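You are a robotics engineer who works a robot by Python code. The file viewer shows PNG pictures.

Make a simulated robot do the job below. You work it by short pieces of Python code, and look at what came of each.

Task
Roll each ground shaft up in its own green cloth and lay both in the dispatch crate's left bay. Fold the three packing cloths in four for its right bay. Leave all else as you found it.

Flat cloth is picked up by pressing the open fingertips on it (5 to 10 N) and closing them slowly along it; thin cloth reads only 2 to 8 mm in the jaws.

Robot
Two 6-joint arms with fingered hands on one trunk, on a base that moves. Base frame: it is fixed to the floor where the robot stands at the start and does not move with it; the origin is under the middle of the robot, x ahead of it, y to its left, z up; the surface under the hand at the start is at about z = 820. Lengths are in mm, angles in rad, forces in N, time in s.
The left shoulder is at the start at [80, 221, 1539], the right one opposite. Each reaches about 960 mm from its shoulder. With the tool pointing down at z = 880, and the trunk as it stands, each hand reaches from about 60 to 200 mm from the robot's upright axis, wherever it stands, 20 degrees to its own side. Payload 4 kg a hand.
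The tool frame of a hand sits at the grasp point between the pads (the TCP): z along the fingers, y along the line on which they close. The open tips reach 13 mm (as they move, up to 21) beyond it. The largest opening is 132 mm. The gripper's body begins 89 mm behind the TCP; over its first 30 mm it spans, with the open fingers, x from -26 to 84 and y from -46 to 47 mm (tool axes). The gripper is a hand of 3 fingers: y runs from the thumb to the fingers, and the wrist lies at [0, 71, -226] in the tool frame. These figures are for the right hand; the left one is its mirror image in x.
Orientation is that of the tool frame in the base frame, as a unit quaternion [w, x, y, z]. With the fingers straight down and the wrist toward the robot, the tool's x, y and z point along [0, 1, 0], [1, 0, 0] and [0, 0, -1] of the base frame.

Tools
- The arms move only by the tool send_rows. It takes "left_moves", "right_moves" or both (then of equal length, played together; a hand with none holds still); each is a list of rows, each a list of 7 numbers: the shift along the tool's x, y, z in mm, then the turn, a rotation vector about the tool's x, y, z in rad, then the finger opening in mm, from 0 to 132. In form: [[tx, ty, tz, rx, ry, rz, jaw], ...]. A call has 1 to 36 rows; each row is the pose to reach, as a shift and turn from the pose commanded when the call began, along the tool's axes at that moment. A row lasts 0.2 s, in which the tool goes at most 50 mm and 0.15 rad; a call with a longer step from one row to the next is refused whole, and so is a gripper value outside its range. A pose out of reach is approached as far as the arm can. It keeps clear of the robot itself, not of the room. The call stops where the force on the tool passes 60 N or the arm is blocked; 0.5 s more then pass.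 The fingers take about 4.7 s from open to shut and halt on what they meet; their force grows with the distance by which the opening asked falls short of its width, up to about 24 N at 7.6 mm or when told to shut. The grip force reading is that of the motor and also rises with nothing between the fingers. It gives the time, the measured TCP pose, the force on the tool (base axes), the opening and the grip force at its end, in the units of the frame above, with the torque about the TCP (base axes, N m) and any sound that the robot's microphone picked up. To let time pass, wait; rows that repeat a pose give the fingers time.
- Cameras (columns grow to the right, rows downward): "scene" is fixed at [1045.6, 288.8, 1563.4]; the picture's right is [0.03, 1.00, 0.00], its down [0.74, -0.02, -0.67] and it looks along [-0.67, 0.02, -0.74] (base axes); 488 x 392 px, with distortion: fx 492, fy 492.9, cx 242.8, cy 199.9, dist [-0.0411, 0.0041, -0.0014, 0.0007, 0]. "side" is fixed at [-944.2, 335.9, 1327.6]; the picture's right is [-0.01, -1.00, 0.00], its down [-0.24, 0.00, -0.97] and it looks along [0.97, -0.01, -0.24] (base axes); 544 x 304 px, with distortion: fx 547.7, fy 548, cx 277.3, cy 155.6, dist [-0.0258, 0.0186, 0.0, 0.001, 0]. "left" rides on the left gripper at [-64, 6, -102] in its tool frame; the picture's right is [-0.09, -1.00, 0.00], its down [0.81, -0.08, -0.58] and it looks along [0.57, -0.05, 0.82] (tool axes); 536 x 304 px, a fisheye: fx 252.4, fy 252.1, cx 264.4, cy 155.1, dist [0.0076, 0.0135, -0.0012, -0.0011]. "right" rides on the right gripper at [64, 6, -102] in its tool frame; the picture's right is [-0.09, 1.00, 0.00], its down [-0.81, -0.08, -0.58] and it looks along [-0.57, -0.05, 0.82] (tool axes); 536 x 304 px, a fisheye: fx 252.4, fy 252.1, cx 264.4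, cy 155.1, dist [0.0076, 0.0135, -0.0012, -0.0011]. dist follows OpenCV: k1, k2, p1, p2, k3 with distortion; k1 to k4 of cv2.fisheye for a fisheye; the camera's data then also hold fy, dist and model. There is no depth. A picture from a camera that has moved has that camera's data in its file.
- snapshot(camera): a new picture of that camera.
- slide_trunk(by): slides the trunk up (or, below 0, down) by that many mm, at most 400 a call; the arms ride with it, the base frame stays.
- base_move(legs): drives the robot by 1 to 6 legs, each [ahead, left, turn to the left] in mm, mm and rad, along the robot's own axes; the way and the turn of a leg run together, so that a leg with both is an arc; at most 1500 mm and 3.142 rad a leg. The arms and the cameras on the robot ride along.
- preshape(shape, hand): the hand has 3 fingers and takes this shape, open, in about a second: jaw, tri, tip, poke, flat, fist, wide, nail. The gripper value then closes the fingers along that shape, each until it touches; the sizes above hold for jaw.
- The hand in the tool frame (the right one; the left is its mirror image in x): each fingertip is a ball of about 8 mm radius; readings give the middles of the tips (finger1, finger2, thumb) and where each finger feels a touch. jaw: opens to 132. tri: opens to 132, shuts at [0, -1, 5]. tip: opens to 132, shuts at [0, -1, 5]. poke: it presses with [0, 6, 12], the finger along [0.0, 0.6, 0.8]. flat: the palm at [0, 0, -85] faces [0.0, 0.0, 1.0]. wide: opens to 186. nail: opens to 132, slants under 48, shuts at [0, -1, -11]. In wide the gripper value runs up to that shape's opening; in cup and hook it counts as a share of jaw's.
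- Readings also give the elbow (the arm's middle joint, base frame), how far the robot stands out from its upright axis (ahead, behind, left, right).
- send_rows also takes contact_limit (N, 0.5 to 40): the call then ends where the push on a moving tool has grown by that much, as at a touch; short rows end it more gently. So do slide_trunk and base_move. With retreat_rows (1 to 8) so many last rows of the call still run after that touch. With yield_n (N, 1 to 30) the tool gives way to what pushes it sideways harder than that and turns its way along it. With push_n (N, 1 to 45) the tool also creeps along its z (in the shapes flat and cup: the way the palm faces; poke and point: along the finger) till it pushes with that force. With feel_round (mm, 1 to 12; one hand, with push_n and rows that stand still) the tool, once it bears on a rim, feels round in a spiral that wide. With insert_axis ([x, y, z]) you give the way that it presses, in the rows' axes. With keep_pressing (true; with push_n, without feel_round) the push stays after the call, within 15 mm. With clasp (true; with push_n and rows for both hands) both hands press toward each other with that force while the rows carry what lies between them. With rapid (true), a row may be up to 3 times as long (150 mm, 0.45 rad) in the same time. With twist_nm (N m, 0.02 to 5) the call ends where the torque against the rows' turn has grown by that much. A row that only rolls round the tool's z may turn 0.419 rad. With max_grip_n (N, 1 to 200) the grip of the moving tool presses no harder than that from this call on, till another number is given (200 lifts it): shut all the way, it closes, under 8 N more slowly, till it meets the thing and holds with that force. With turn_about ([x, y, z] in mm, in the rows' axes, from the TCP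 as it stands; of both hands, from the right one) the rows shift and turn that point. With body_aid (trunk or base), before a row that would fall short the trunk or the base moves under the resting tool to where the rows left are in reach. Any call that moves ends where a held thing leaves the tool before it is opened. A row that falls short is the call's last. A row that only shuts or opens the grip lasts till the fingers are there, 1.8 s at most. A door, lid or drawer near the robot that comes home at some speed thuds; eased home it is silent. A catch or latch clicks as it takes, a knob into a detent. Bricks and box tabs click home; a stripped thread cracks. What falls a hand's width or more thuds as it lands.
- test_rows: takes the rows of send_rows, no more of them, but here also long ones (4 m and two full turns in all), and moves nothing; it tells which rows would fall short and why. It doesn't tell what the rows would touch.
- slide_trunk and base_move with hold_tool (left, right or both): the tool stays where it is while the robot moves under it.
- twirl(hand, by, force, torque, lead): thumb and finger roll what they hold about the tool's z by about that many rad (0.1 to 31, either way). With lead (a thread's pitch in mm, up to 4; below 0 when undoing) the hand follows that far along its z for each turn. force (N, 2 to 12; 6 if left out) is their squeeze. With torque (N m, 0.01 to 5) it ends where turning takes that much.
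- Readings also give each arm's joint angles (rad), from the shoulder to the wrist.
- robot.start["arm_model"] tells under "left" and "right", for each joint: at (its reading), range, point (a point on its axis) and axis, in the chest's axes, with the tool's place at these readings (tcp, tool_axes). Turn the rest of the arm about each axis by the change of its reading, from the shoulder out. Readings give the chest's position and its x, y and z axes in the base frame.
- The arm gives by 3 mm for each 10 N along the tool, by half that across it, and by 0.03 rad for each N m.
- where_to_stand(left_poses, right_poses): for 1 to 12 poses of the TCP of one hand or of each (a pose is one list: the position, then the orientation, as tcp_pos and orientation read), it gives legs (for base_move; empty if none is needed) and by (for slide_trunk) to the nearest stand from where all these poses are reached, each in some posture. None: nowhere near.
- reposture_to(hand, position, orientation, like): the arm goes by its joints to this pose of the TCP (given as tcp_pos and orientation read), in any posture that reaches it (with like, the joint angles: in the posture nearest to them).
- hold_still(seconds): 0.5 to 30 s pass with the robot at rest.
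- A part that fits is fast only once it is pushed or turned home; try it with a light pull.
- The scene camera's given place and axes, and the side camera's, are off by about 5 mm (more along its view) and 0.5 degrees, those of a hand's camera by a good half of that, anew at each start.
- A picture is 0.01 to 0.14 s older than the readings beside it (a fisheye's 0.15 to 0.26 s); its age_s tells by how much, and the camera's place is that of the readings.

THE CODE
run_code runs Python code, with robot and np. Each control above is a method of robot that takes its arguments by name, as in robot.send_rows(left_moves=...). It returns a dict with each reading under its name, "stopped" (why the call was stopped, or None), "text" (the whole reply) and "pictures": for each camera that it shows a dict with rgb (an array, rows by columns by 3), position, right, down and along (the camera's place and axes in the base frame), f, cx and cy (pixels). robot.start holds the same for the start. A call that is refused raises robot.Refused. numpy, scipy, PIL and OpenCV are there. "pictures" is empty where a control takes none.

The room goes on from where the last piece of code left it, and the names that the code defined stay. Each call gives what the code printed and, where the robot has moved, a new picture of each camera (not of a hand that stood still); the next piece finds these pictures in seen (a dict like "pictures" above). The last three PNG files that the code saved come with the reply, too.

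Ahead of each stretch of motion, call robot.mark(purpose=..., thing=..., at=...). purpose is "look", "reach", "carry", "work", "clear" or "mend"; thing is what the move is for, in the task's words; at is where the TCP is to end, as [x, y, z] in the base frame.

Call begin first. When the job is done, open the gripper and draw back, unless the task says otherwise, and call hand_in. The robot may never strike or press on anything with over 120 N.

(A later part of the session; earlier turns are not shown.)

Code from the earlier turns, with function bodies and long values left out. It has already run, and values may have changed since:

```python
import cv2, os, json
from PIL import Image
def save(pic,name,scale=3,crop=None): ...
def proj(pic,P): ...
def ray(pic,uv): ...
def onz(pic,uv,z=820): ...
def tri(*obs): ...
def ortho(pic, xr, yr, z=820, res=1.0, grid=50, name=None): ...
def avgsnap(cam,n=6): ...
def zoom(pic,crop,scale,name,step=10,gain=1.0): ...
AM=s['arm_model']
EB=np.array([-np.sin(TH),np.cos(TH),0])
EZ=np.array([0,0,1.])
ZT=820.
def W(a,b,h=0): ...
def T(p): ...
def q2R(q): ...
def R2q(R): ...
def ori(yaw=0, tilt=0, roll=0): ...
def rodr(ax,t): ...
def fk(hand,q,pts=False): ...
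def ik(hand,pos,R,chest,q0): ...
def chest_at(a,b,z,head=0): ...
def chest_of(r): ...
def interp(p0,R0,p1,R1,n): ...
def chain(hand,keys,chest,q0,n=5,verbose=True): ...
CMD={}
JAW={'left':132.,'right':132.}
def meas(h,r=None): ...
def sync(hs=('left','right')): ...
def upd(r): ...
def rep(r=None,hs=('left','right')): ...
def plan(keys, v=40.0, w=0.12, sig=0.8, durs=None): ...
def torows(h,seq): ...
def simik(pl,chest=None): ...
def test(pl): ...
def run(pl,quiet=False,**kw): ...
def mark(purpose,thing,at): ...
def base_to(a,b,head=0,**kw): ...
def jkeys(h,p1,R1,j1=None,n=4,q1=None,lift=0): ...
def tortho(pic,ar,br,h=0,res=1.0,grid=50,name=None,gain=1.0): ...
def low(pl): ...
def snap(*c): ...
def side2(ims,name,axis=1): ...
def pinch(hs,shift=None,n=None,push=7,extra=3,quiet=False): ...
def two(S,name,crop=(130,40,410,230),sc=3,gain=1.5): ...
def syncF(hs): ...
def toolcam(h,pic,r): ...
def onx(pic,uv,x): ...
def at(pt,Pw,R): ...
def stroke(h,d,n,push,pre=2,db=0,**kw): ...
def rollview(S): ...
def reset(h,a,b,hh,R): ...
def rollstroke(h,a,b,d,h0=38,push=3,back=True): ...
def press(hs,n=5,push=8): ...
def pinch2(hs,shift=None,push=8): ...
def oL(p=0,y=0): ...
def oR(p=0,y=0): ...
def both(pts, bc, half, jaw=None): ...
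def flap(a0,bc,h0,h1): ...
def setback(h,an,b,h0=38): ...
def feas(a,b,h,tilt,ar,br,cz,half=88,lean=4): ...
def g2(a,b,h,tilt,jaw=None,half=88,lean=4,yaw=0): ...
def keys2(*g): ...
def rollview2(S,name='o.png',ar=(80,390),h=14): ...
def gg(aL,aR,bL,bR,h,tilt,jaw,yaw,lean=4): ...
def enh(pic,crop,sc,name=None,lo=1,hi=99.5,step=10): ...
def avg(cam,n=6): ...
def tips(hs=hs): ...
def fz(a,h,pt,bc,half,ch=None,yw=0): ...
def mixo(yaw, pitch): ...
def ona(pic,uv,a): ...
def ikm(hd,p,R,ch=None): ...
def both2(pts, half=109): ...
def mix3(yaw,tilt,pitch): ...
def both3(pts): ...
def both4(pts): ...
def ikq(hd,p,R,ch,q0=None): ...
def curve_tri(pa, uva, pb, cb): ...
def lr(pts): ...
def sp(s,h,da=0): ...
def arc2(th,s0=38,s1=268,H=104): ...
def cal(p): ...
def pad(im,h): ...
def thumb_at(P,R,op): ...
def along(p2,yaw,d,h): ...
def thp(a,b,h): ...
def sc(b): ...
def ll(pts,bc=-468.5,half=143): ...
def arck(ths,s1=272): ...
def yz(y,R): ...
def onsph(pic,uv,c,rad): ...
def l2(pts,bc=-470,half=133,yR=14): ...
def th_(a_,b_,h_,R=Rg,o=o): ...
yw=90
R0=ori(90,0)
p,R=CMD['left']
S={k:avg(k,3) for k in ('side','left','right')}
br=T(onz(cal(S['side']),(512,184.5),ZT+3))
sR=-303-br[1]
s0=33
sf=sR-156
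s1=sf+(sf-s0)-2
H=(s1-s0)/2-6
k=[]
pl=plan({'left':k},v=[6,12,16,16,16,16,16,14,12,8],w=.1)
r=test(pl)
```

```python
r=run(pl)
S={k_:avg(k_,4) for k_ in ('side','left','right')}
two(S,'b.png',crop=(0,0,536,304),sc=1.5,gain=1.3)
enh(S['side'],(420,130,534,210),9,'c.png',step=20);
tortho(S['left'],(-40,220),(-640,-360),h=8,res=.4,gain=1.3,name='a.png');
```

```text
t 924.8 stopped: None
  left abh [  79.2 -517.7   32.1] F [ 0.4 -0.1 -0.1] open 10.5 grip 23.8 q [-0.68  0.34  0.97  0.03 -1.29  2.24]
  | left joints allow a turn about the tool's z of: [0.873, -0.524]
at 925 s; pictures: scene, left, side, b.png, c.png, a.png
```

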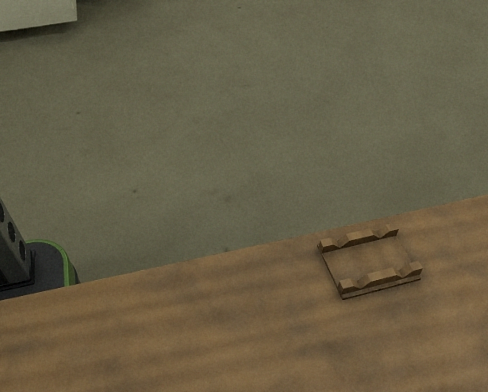

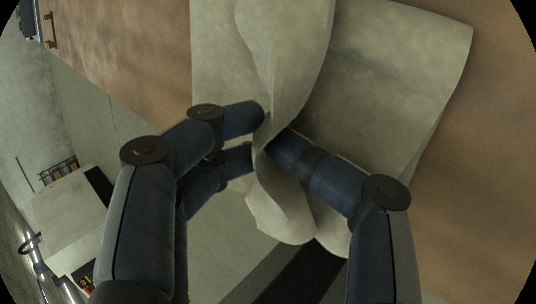

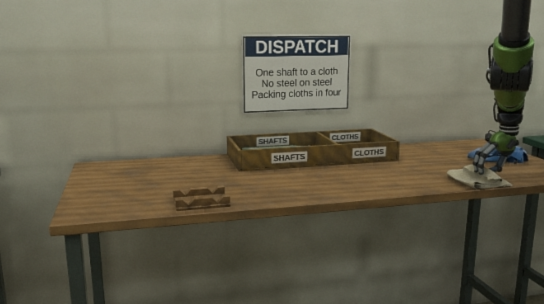

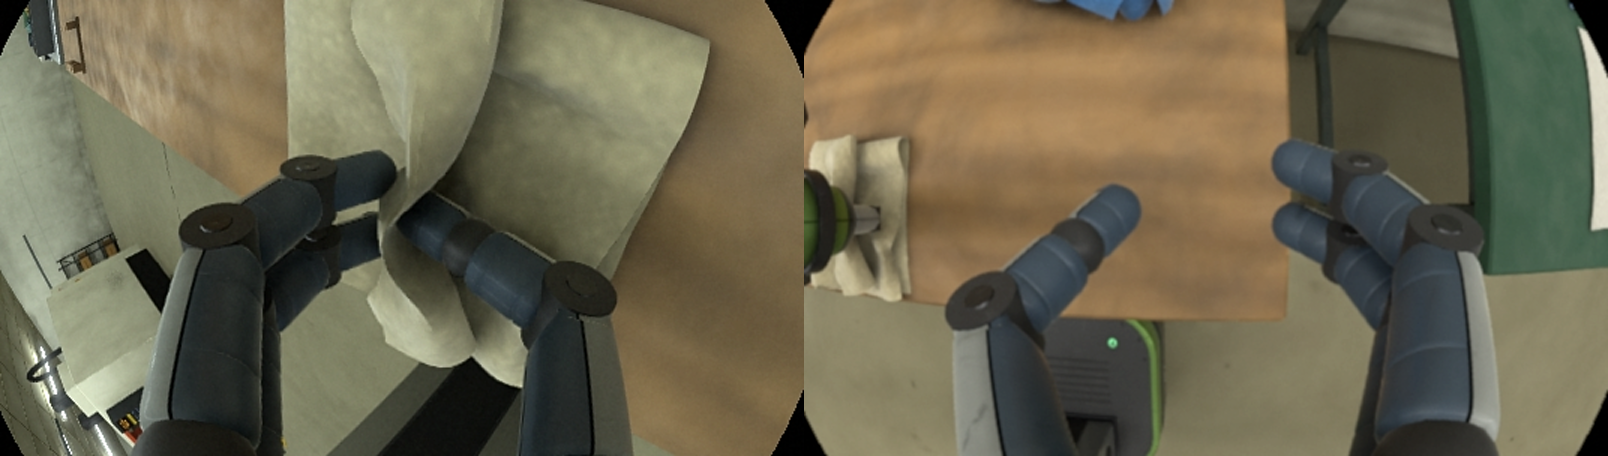

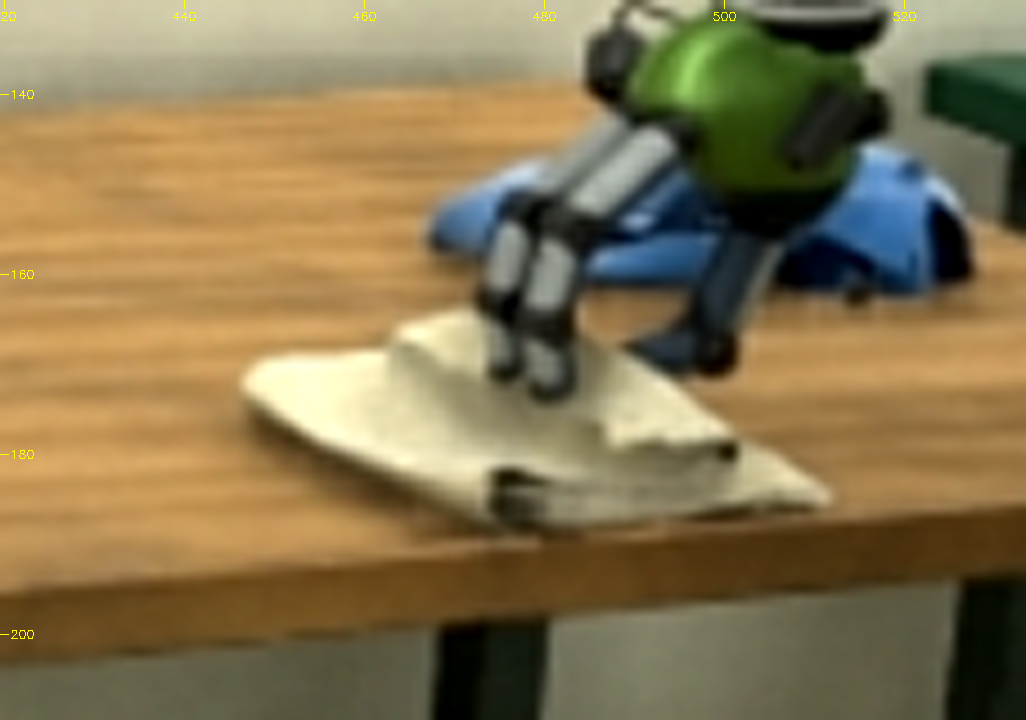

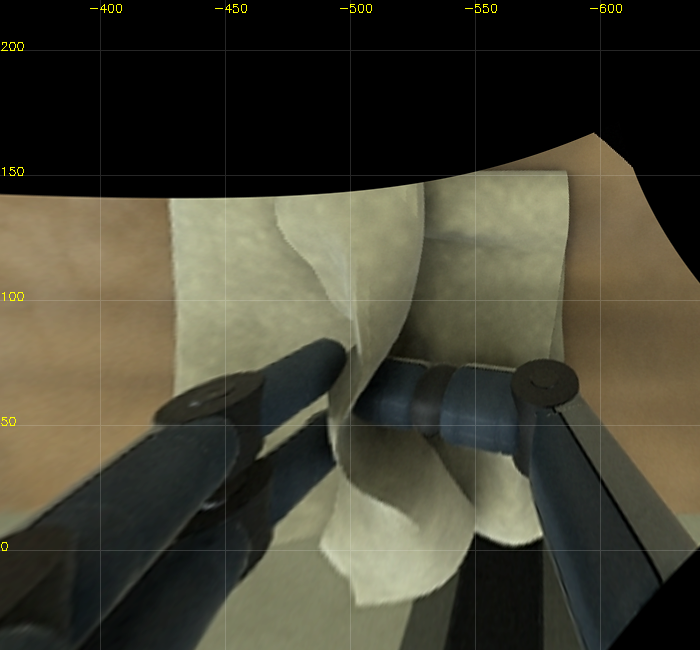

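```python
k=[(sp(214,32),ori(yw,32),18),(sp(220,31),ori(yw,20),24),(sp(245,29),ori(yw,6),24),(sp(280,27),ori(yw,-4),24),(sp(312,25),ori(yw,-6),24),(sp(322,48),ori(yw,-4),24),(sp(235,125,10),mix3(90,0,12),24)]
pl=plan({'left':k},v=[6,8,10,10,10,14,26],w=.1)
simik(pl);r=test(pl)
if 'short' not in r['text']:
    mark('work','cream packing cloth: sweep the lip flat',sp(312,25))
    r=run(pl)
    S={k:avg(k,4) for k in ('side','left','right')}
    two(S,'b.png',crop=(0,0,536,304),sc=1.5,gain=1.3)
    enh(S['side'],(420,130,534,210),9,'c.png',step=20);
    tortho(S['left'],(-40,220),(-660,-380),h=8,res=.4,gain=1.3,name='a.png')
```

```text
ik left rows 24 worst 0.0 at 23 margin 0.72 dq 0.11 [-0.46  0.    1.68  0.57 -1.22  1.88]
every row is in reach
left fingertips at the last pose, as now bent (base frame): [[764.0, -361.0, 942.0], [742.0, -368.0, 938.0], [756.0, -380.0, 944.0]]
t 930.0 stopped: None
  left abh [  89.1 -538.7  123.3] F [-0.6 -0.3 -0.6] open 22.5 grip 0.0 q [-0.47 -0.    1.69  0.57 -1.22  1.89]
  | left joints allow a turn about the tool's z of: [1.222, -0.873]
at 930 s; pictures: scene, left, side, b.png, c.png, a.png
```

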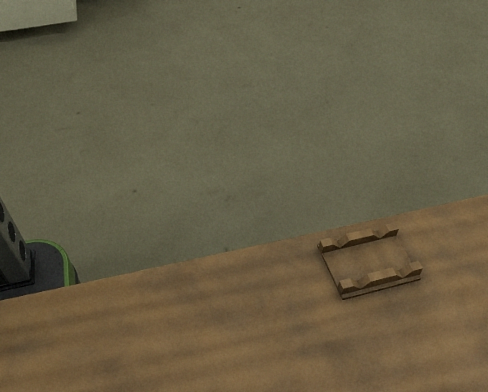

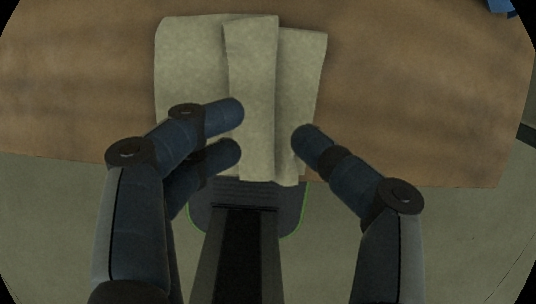

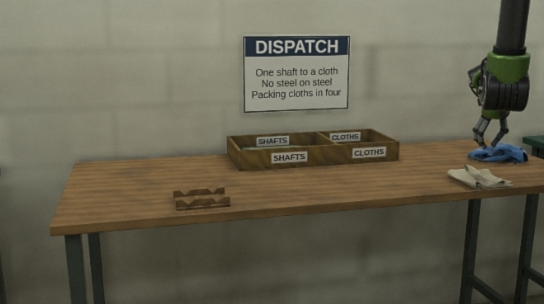

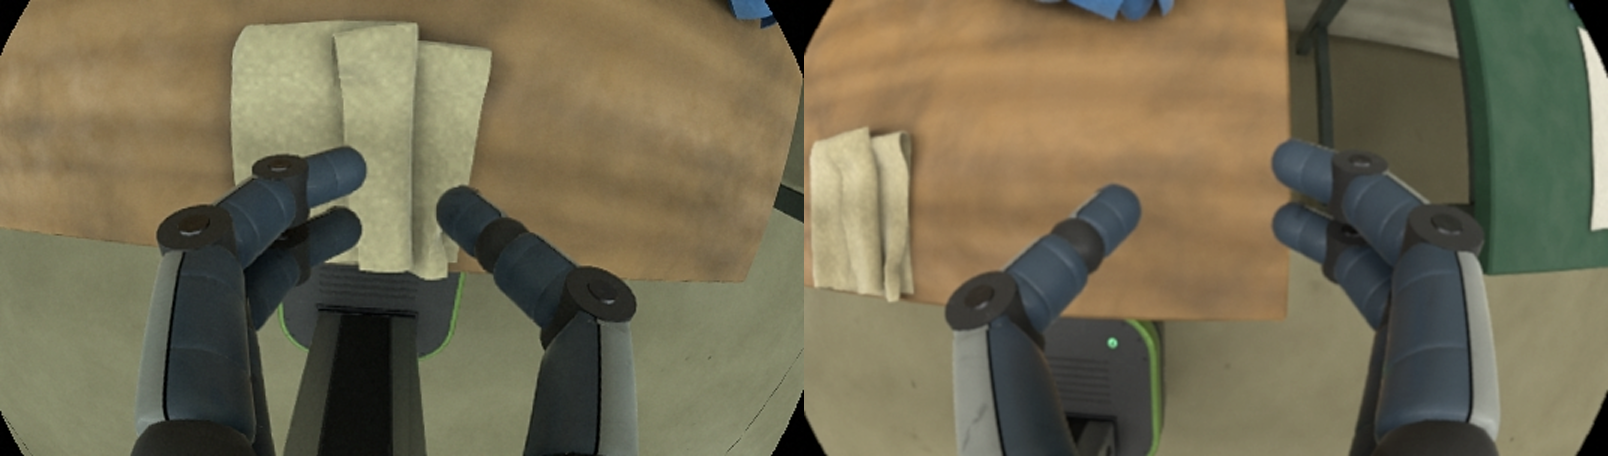

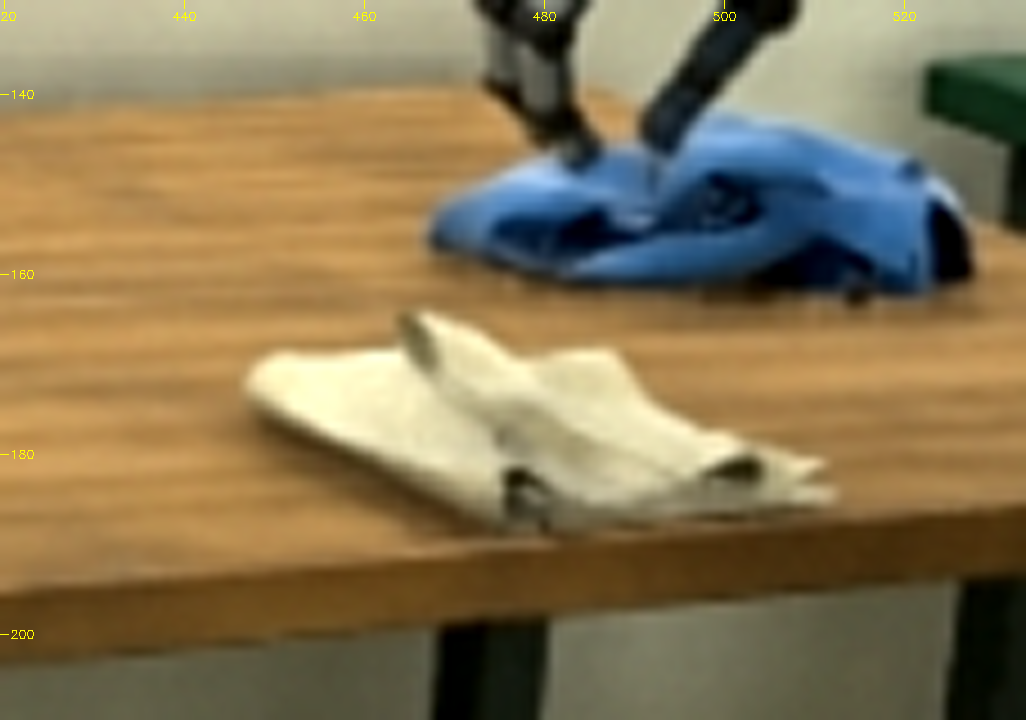

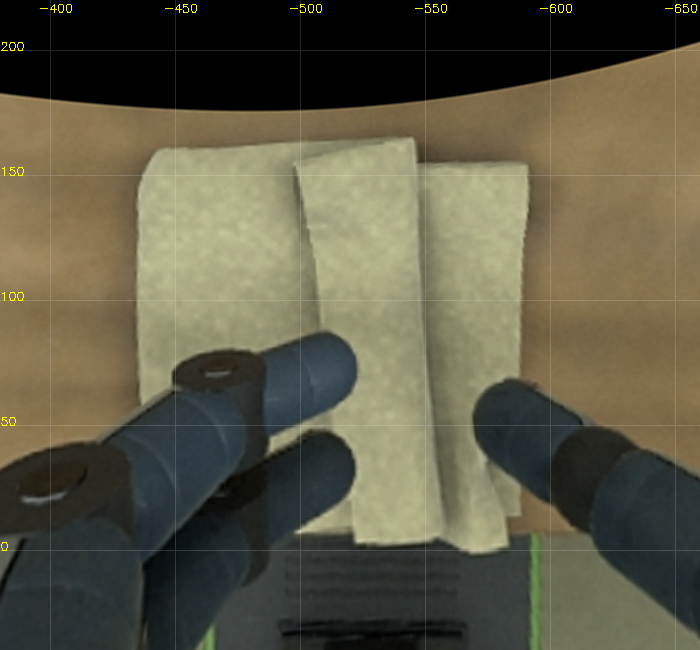

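```python
S={k:avg(k,8) for k in ('side','left','right')}
enh(S['side'],(440,155,520,195),14,'c.png',step=10)
enh(S['left'],(140,0,340,200),5,'a.png',step=20)
enh(S['right'],(0,75,90,210),7,'b.png',step=10)
for uv in [(222,24),(225,50),(229,80),(238,180)]:
    print(uv,[ (h_,T(onz(S['left'],uv,ZT+h_))[:2].round(0).tolist(),proj(cal(S['side']),onz(S['left'],uv,ZT+h_)).round(1).tolist(),proj(S['right'],onz(S['left'],uv,ZT+h_)).round(0).tolist()) for h_ in (12,22,32)])
```

```text
(222, 24) [(12, [153.0, -498.0], [462.9, 171.6], [29.0, 97.0]), (22, [152.0, -500.0], [463.7, 168.8], [25.0, 97.0]), (32, [151.0, -501.0], [464.5, 165.9], [20.0, 97.0])]
(225, 50) [(12, [130.0, -503.0], [467.9, 173.4], [30.0, 112.0]), (22, [130.0, -504.0], [468.5, 170.4], [25.0, 112.0]), (32, [130.0, -505.0], [469.1, 167.5], [21.0, 111.0])]
(229, 80) [(12, [104.0, -508.0], [474.0, 175.4], [31.0, 130.0]), (22, [105.0, -509.0], [474.4, 172.3], [27.0, 129.0]), (32, [106.0, -510.0], [474.7, 169.3], [22.0, 128.0])]
(238, 180) [(12, [5.0, -521.0], [496.5, 183.7], [39.0, 197.0]), (22, [10.0, -521.0], [495.8, 180.1], [34.0, 195.0]), (32, [16.0, -522.0], [495.2, 176.5], [29.0, 192.0])]
at 930 s; pictures: c.png, a.png, b.png
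```

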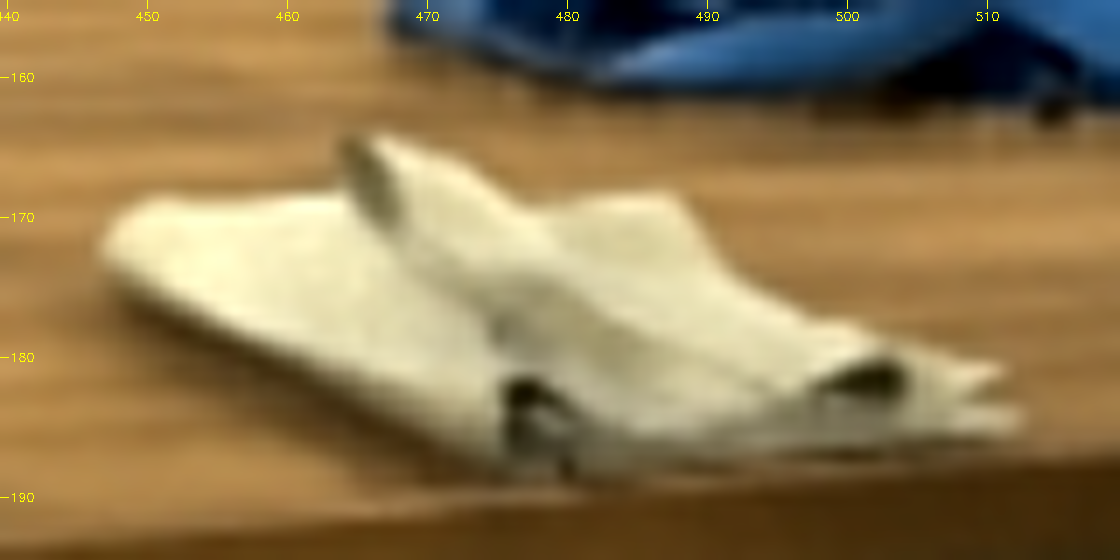

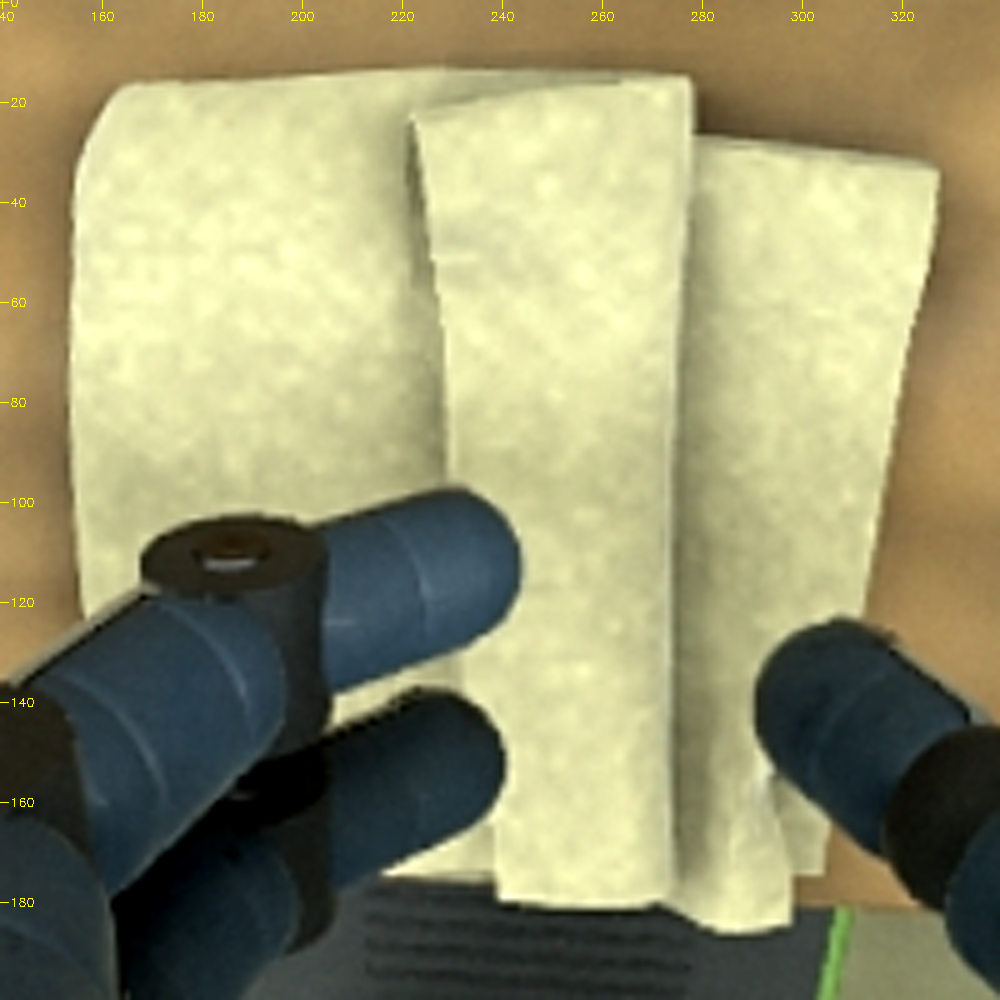

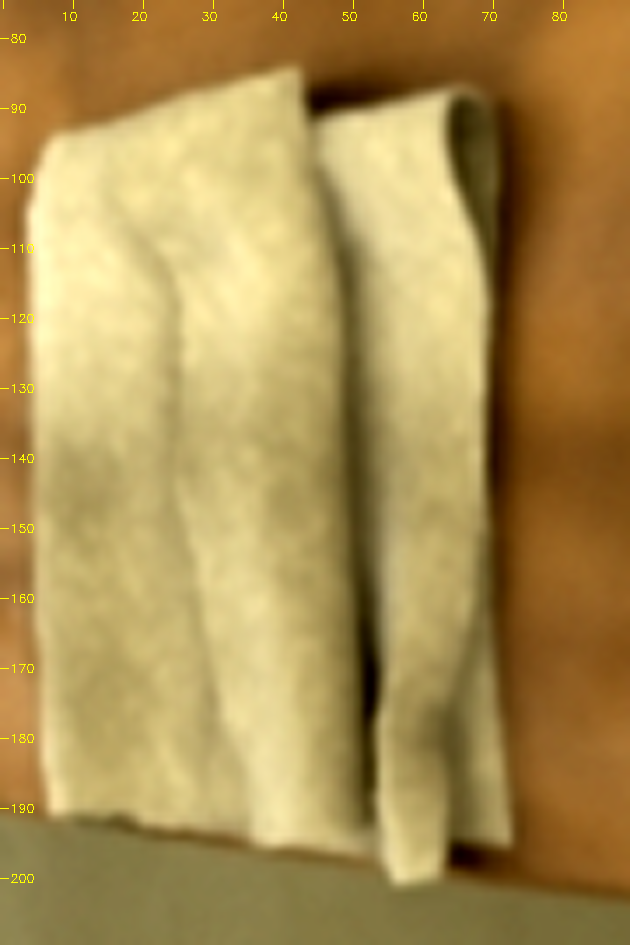

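```python
def fing_at(P,R,op): return P-R@np.array([0,op/2+8.5,4.8])
Rs=ori(90,-25);o=56
def fk(a_,b_,h_,R=Rs): return (fing_at(W(a_,b_,h_),R,o),R,o)
k=[fk(128,-468,60),fk(130,-474,23),fk(130,-486,20),fk(130,-520,21),fk(128,-548,27),fk(124,-578,30),fk(122,-606,28),fk(122,-615,55),(W(100,-560,130),mix3(90,0,14),40)]
pl=plan({'left':k},v=[22,12,7,9,9,9,9,14,26],w=.1,sig=.6)
simik(pl);r=test(pl)
if 'short' not in r['text']:
    mark('mend','cream packing cloth: turn the lip forward',k[6][0])
    r=run(pl)
    S={k:avg(k,4) for k in ('side','left','right')}
    two(S,'b.png',crop=(0,0,536,304),sc=1.5,gain=1.3)
    enh(S['side'],(420,130,544,210),8,'c.png',step=20);
    tortho(S['left'],(-40,220),(-680,-400),h=8,res=.4,gain=1.3,name='a.png')
```

```text
Traceback (most recent call last):
  File "code260", line 6, in <module>
    simik(pl);r=test(pl)
    ~~~~~^^^^
  File "code7", line 58, in simik
    q2,e,m=ik(h,p,R,ch,q)
           ~~^^^^^^^^^^^^
  File "code5", line 35, in ik
    r=least_squares(f,x0,bounds=(rg[:,0],rg[:,1]),max_nfev=40)
  File "code5", line 32, in f
    q=np.zeros(7);q[IDX]=x;p,Ro=fk(hand,q)
                                ~~^^^^^^^^
TypeError: fk() missing 1 required positional argument: 'h_'
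at 930 s; pictures: none, as the robot has not moved
```

```python
def fk(hand,q,pts=False):
    m=AM[hand];R=np.eye(3);t=np.zeros(3);P=[]
    for i in range(7):
        ax=np.array(m['axis'][i]);p=np.array(m['point'][i]);P.append(R@p+t)
        n=np.linalg.norm(ax)
        if n<.5: continue
        Ri=rodr(ax/n,q[i]-m['at'][i]);t=t+R@(p-Ri@p);R=R@Ri
    pos=R@np.array(m['tcp'])+t;Ro=R@np.array(m['tool_axes']).T
    return (pos,Ro,P) if pts else (pos,Ro)
simik(pl);r=test(pl)
if 'short' not in r['text']:
    mark('mend','cream packing cloth: turn the lip forward',k[6][0])
    r=run(pl)
    S={k:avg(k,4) for k in ('side','left','right')}
    two(S,'b.png',crop=(0,0,536,304),sc=1.5,gain=1.3)
    enh(S['side'],(420,130,544,210),8,'c.png',step=20);
    tortho(S['left'],(-40,220),(-680,-400),h=8,res=.4,gain=1.3,name='a.png')
```

```text
ik left rows 33 worst 0.0 at 11 margin 0.62 dq 0.14 [-0.51  0.04  1.65  0.54 -1.18  1.91]
every row is in reach
left fingertips at the last pose, as now bent (base frame): [[777.0, -370.0, 947.0], [754.0, -375.0, 941.0], [775.0, -413.0, 945.0]]
t 937.1 stopped: None
  left abh [  99.3 -561.   128.7] F [-0.8  0.2 -1. ] open 39.0 grip 0.1 q [-0.52  0.03  1.66  0.54 -1.18  1.92]
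  | left joints allow a turn about the tool's z of: [1.396, -0.698]
at 937 s; pictures: scene, left, side, b.png, c.png, a.png
```

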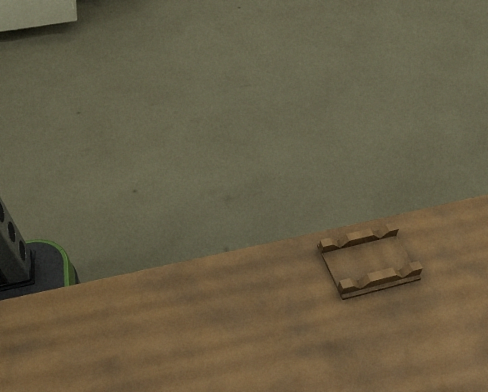

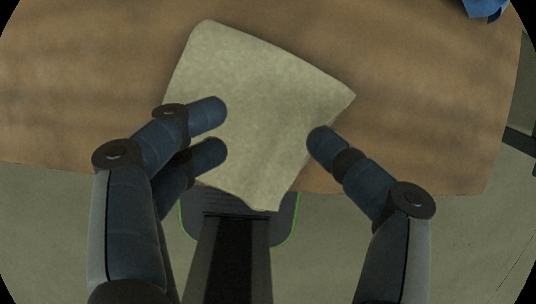

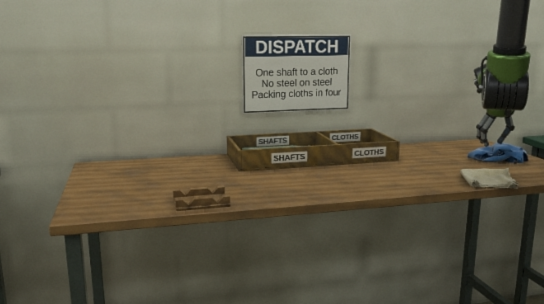

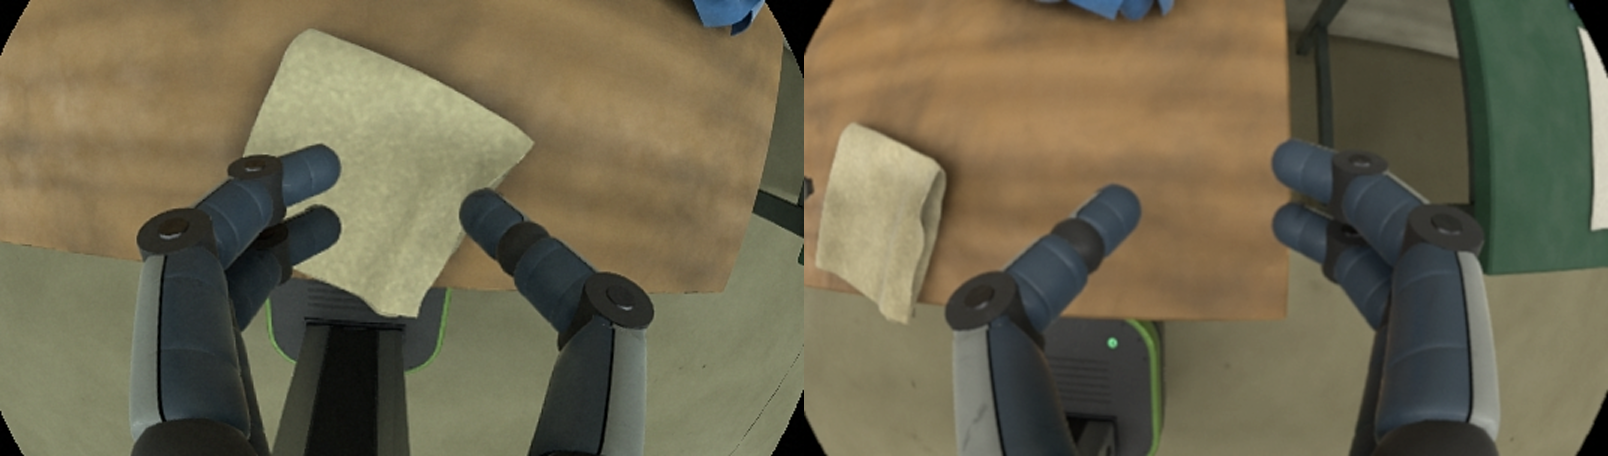

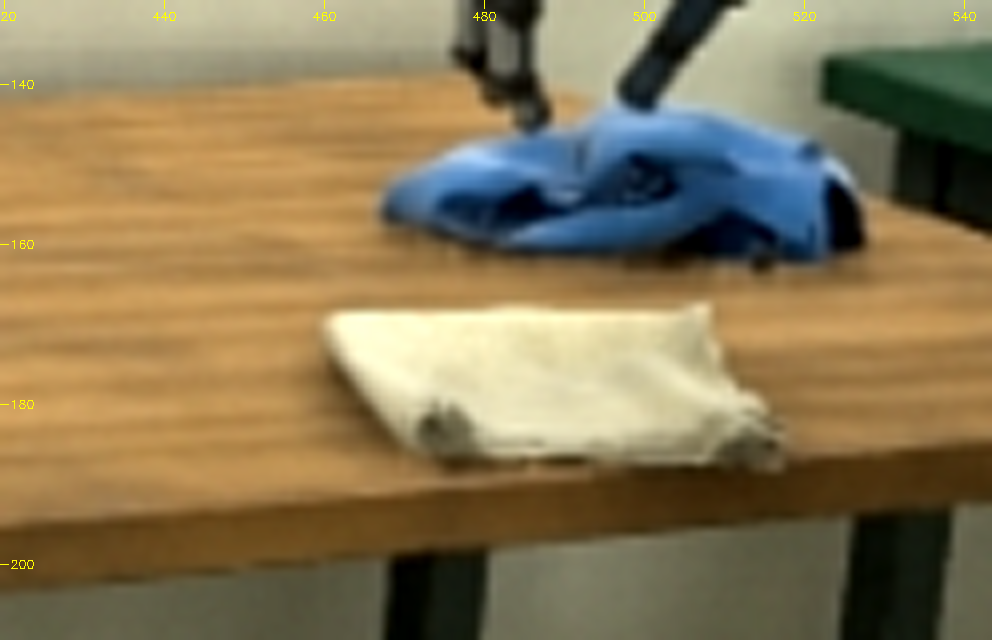

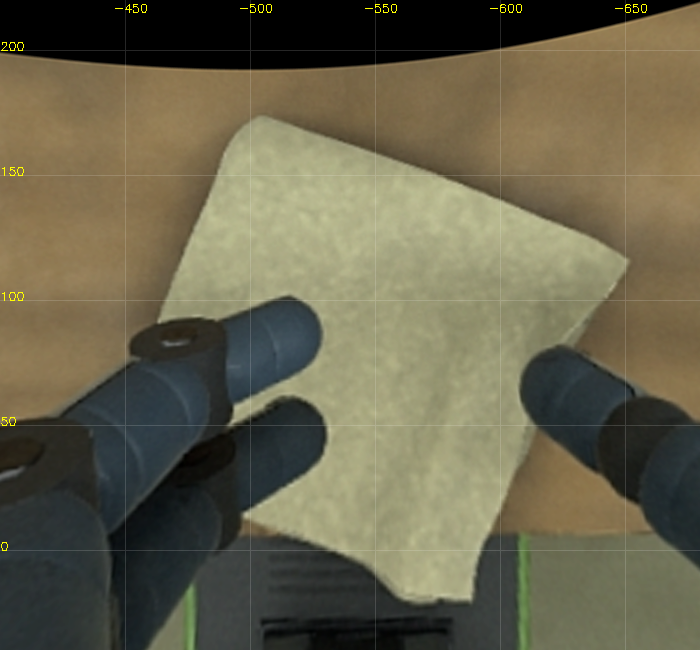

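```python
Rp=ori(69,0)
k=[(W(80,-546,60),Rp,36),(W(79,-545,25),Rp,36)]
pl=plan({'left':k},v=[24,10],w=.1);r=test(pl)
mark('reach','folded cream cloth: middle',k[-1][0])
r=run(pl,quiet=True)
r=press(['left'],n=4,push=5);rep(r,['left']);syncF(['left'])
p,R=CMD['left'];h0=T(p)[2]
pl=plan({'left':[(W(52,-535,h0),ori(90,0),36)]},v=6,w=.06)
mark('work','folded cream cloth: slide to the table edge',W(52,-535,h0))
r=run(pl,push_n=5);syncF(['left'])
k=[(W(52,-535,50),ori(90,0),36),(W(10,-530,100),mix3(55,10,30),40)]
pl=plan({'left':k},v=[12,24],w=.13);simik(pl);r=test(pl)
if 'short' not in r['text']:
    r=run(pl)
S={k:avg(k,4) for k in ('side','left','right')}
two(S,'b.png',crop=(0,0,536,304),sc=1.5,gain=1.3)
enh(S['side'],(420,130,544,210),8,'c.png',step=20);
tortho(S['left'],(-60,200),(-680,-400),h=8,res=.4,gain=1.3,name='a.png');
```

```text
every row is in reach
left fingertips at the last pose, as now bent (base frame): [[761.0, -357.0, 838.0], [737.0, -354.0, 839.0], [741.0, -412.0, 840.0]]
t 940.9 stopped: None
  left abh [  78.3 -545.7   17.4] F [-0.8  1.8  3.3] open 35.5 grip 0.0 q [-0.43  0.22  1.12  0.72 -1.35  1.46]
  | left_mean force: [-0.93, 0.69, 0.47] | right_mean force: [-2.74, 1.13, -2.94] | left joints allow a turn about the tool's z of: [4.712, -1.222]
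t 943.4 stopped: None
  left abh [  53.6 -535.7   17.1] F [ 0.3 -0.9  4.8] open 35.8 grip 0.1 q [-0.45  0.06  1.31  0.69 -1.13  1.79]
  | left joints allow a turn about the tool's z of: [5.236, -0.873]
 ik left rows 12 worst 0.0 at 0 margin 0.76 dq 0.07 [-0.78 -0.23  1.81  0.18 -1.15  1.59]
every row is in reach
left fingertips at the last pose, as now bent (base frame): [[691.0, -363.0, 930.0], [672.0, -354.0, 921.0], [670.0, -406.0, 904.0]]
t 946.1 stopped: None
  left abh [   8.4 -528.8   98.7] F [-0.2 -1.2  0. ] open 39.8 grip 0.0 q [-0.79 -0.24  1.82  0.18 -1.14  1.6 ]
  | left joints allow a turn about the tool's z of: [1.745, -0.873]
at 946 s; pictures: scene, left, side, b.png, c.png, a.png
```

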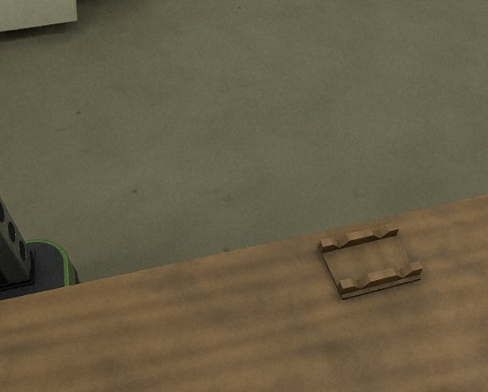

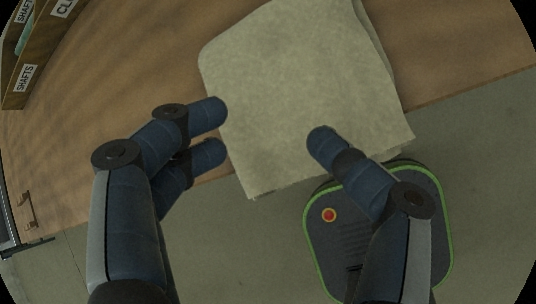

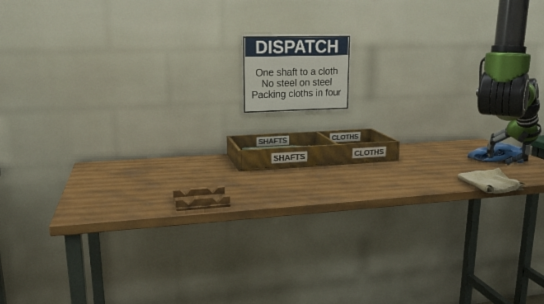

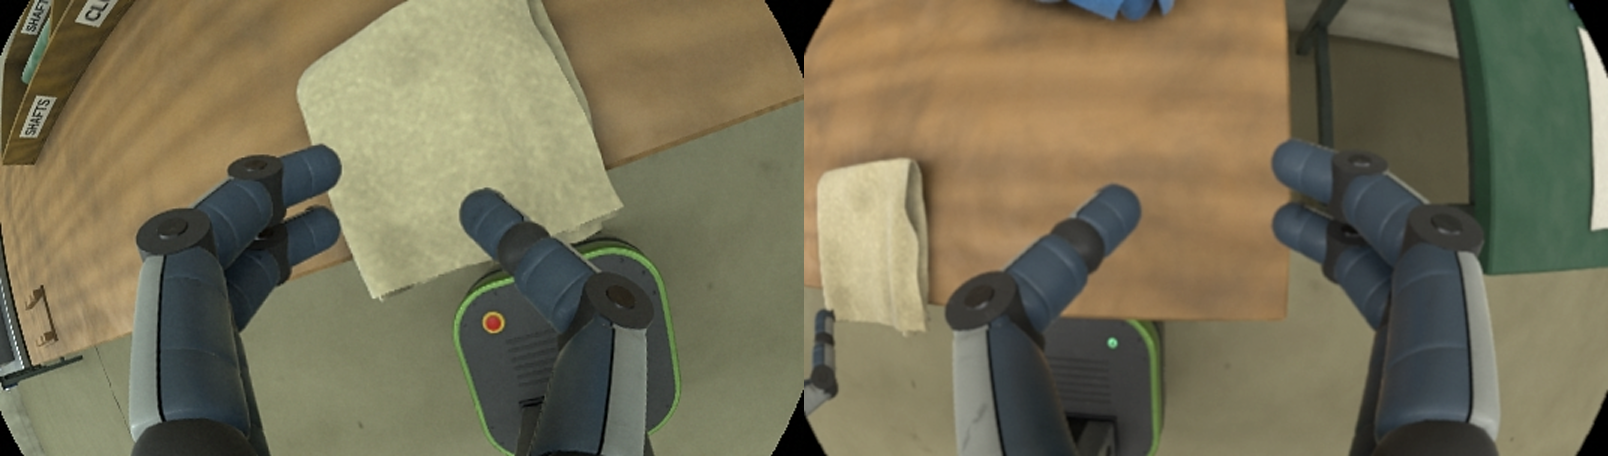

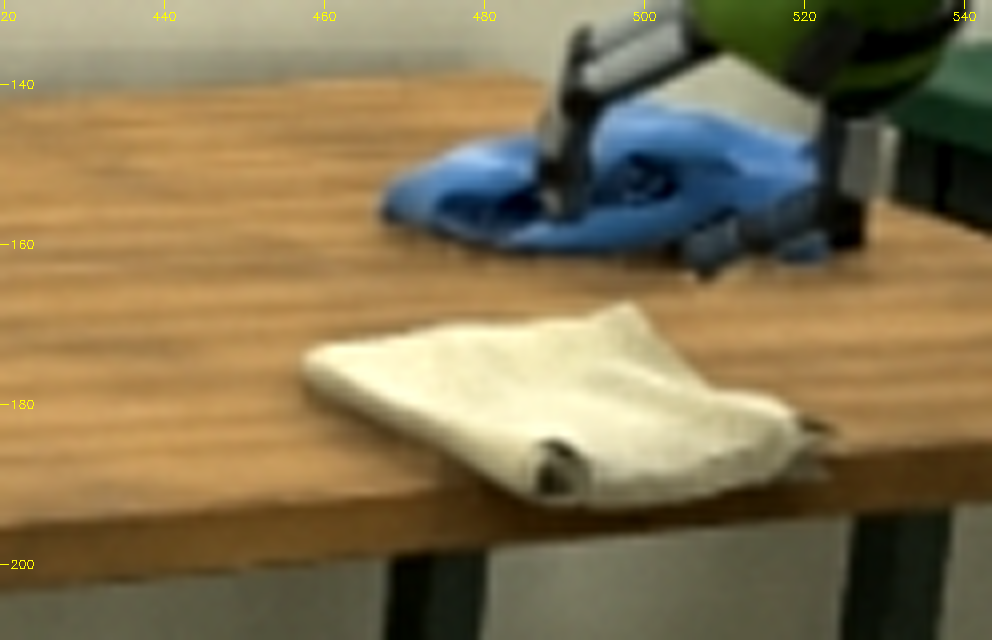

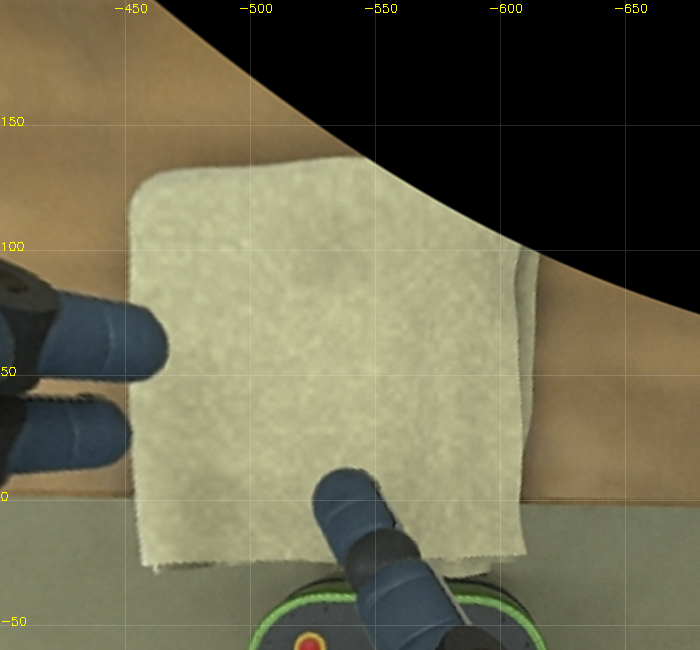

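```python
print(CMD, JAW)
rep()
```

```text
{'left': (array([ 675.36308767, -383.93840627,  920.        ]), array([[-0.82301865,  0.20445455,  0.52994211],
       [ 0.39355786,  0.87799175,  0.27247513],
       [-0.40957602,  0.43281499, -0.80306828]])), 'right': (array([ 819.56228002, -678.54083824,  980.        ]), array([[ 0.79621726,  0.31671024,  0.51549268],
       [ 0.29713951, -0.94690358,  0.12280768],
       [ 0.52701631,  0.05539165, -0.8480481 ]]))} {'left': 40, 'right': 44}
t 946.1 stopped: None
  left abh [   8.4 -528.8   98.7] F [-0.2 -1.2  0. ] open 39.8 grip 0.0 q [-0.79 -0.24  1.82  0.18 -1.14  1.6 ]
  right abh [  83.9 -850.8  158.8] F [-2.6  1.7 -3. ] open 41.2 grip 0.1 q [ 0.6  -0.15  1.87  0.83 -1.74  0.8 ]
  | left joints allow a turn about the tool's z of: [1.745, -0.873]
at 946 s; pictures: none, as the robot has not moved
```

```python
S0=dict(scene=avg('scene',4),left=avg('left',4),side=avg('side',3))
tortho(S0['scene'],(-100,660),(-920,250),h=10,res=1.2,name='o.png',gain=1.2)
Image.fromarray(cv2.resize(S0['left']['rgb'],None,fx=2,fy=2,interpolation=cv2.INTER_CUBIC)).save('l.png')
```

```text
at 946 s; pictures: o.png, l.png
```

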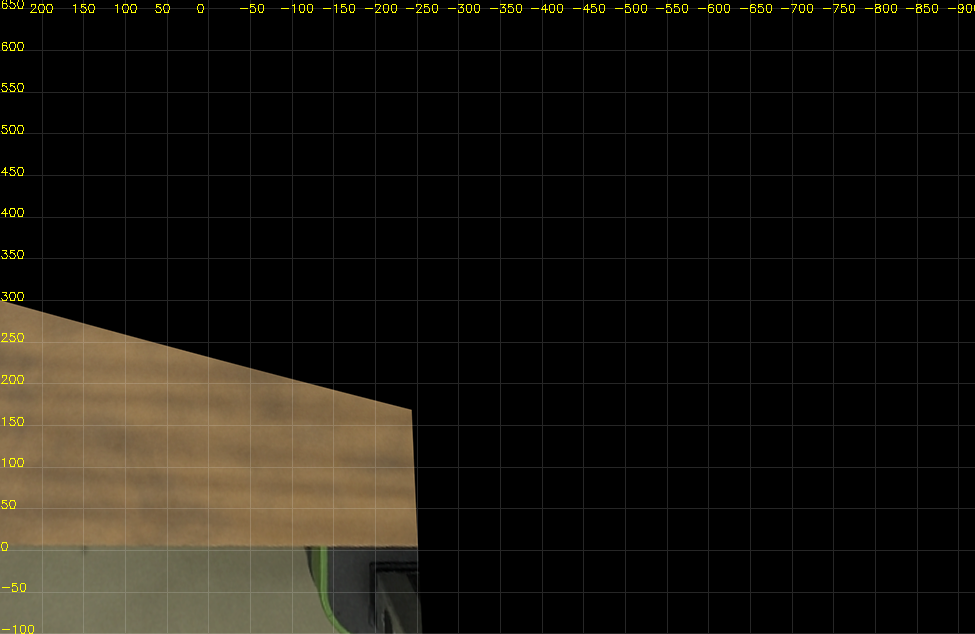

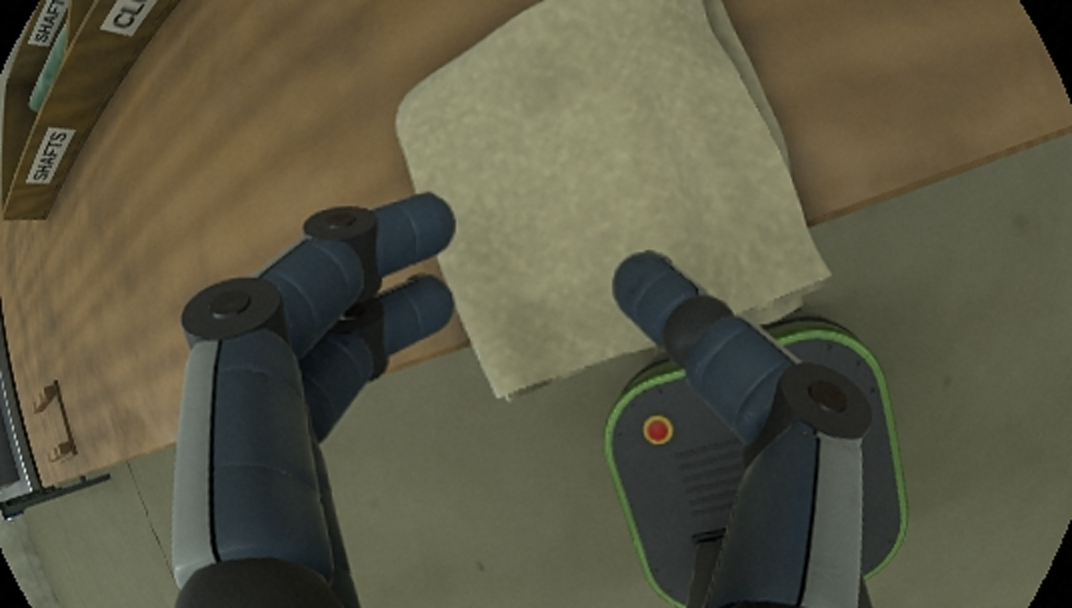

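```python
tortho(S0['left'],(-80,200),(-680,-380),h=14,res=.4,name='o.png',gain=1.2)
R60=ori(0,60)
bm=-532
def tk(a,h,op,b=bm,R=R60): return (thumb_at(W(a,b,h),R,op),R,op)
pl=plan({'left':[(W(-30,bm,62),mix3(12,50,7),44),tk(-46,-5,44),tk(-42,-22,44)]},v=[30,25,18],w=.12)
simik(pl);test(pl)
enh(S0['side'],(380,130,544,260),6,'s.png')
```

```text
ik left rows 13 worst 0.0 at 12 margin 0.72 dq 0.08 [-1.13 -0.21  1.4  -0.36 -1.06  1.29]
every row is in reach
left fingertips at the last pose, as now bent (base frame): [[655.0, -402.0, 847.0], [650.0, -378.0, 846.0], [624.0, -397.0, 798.0]]
at 946 s; pictures: scene, side, o.png, s.png
```

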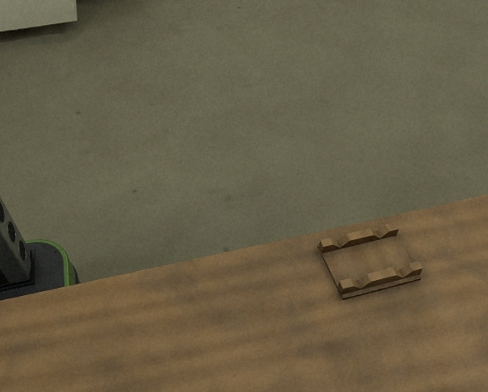

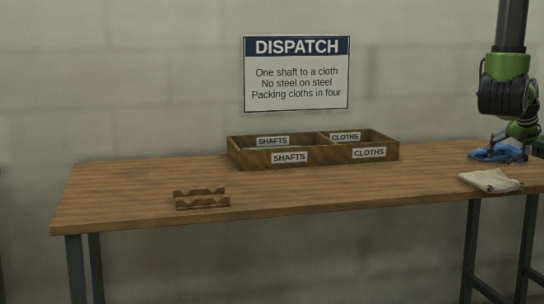

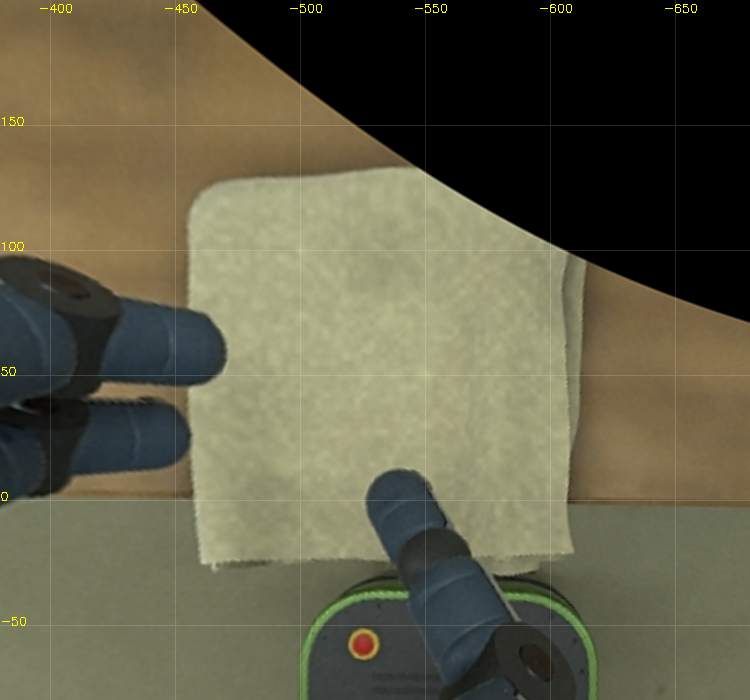

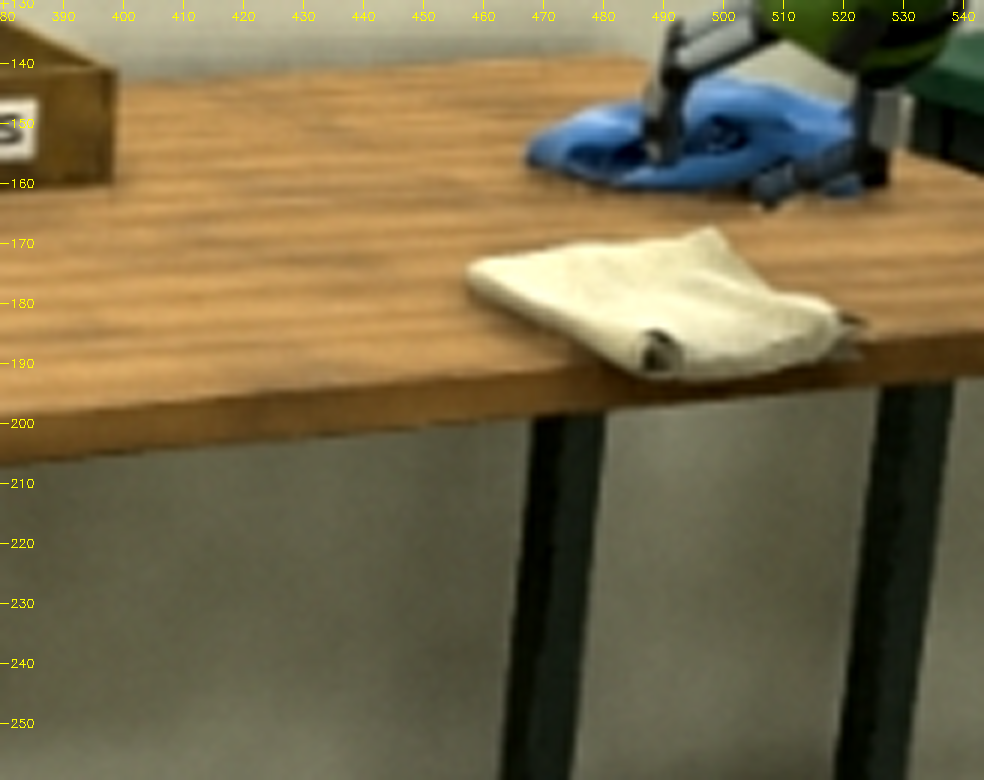

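```python
mark('reach','cream packing cloth (folded)',W(-31,bm,6))
pl=plan({'left':[(W(-32,bm,62),mix3(12,50,7),44),tk(-50,-3,44),tk(-44,-23,44)]},v=[30,25,18],w=.12)
run(pl)
S1=dict(left=avg('left',4),side=avg('side',3))
Image.fromarray(cv2.resize(S1['left']['rgb'],None,fx=2,fy=2,interpolation=cv2.INTER_CUBIC)).save('l.png')
enh(S1['side'],(430,140,544,240),8,'s.png');
```

```text
t 949.2 stopped: None
  left abh [ -34.1 -531.4    3.9] F [-0.3 -1.6  0.4] open 43.0 grip 0.2 q [-1.16 -0.22  1.4  -0.36 -1.06  1.32]
  | left joints allow a turn about the tool's z of: [4.712, -0.873]
at 949 s; pictures: scene, left, side, l.png, s.png
```

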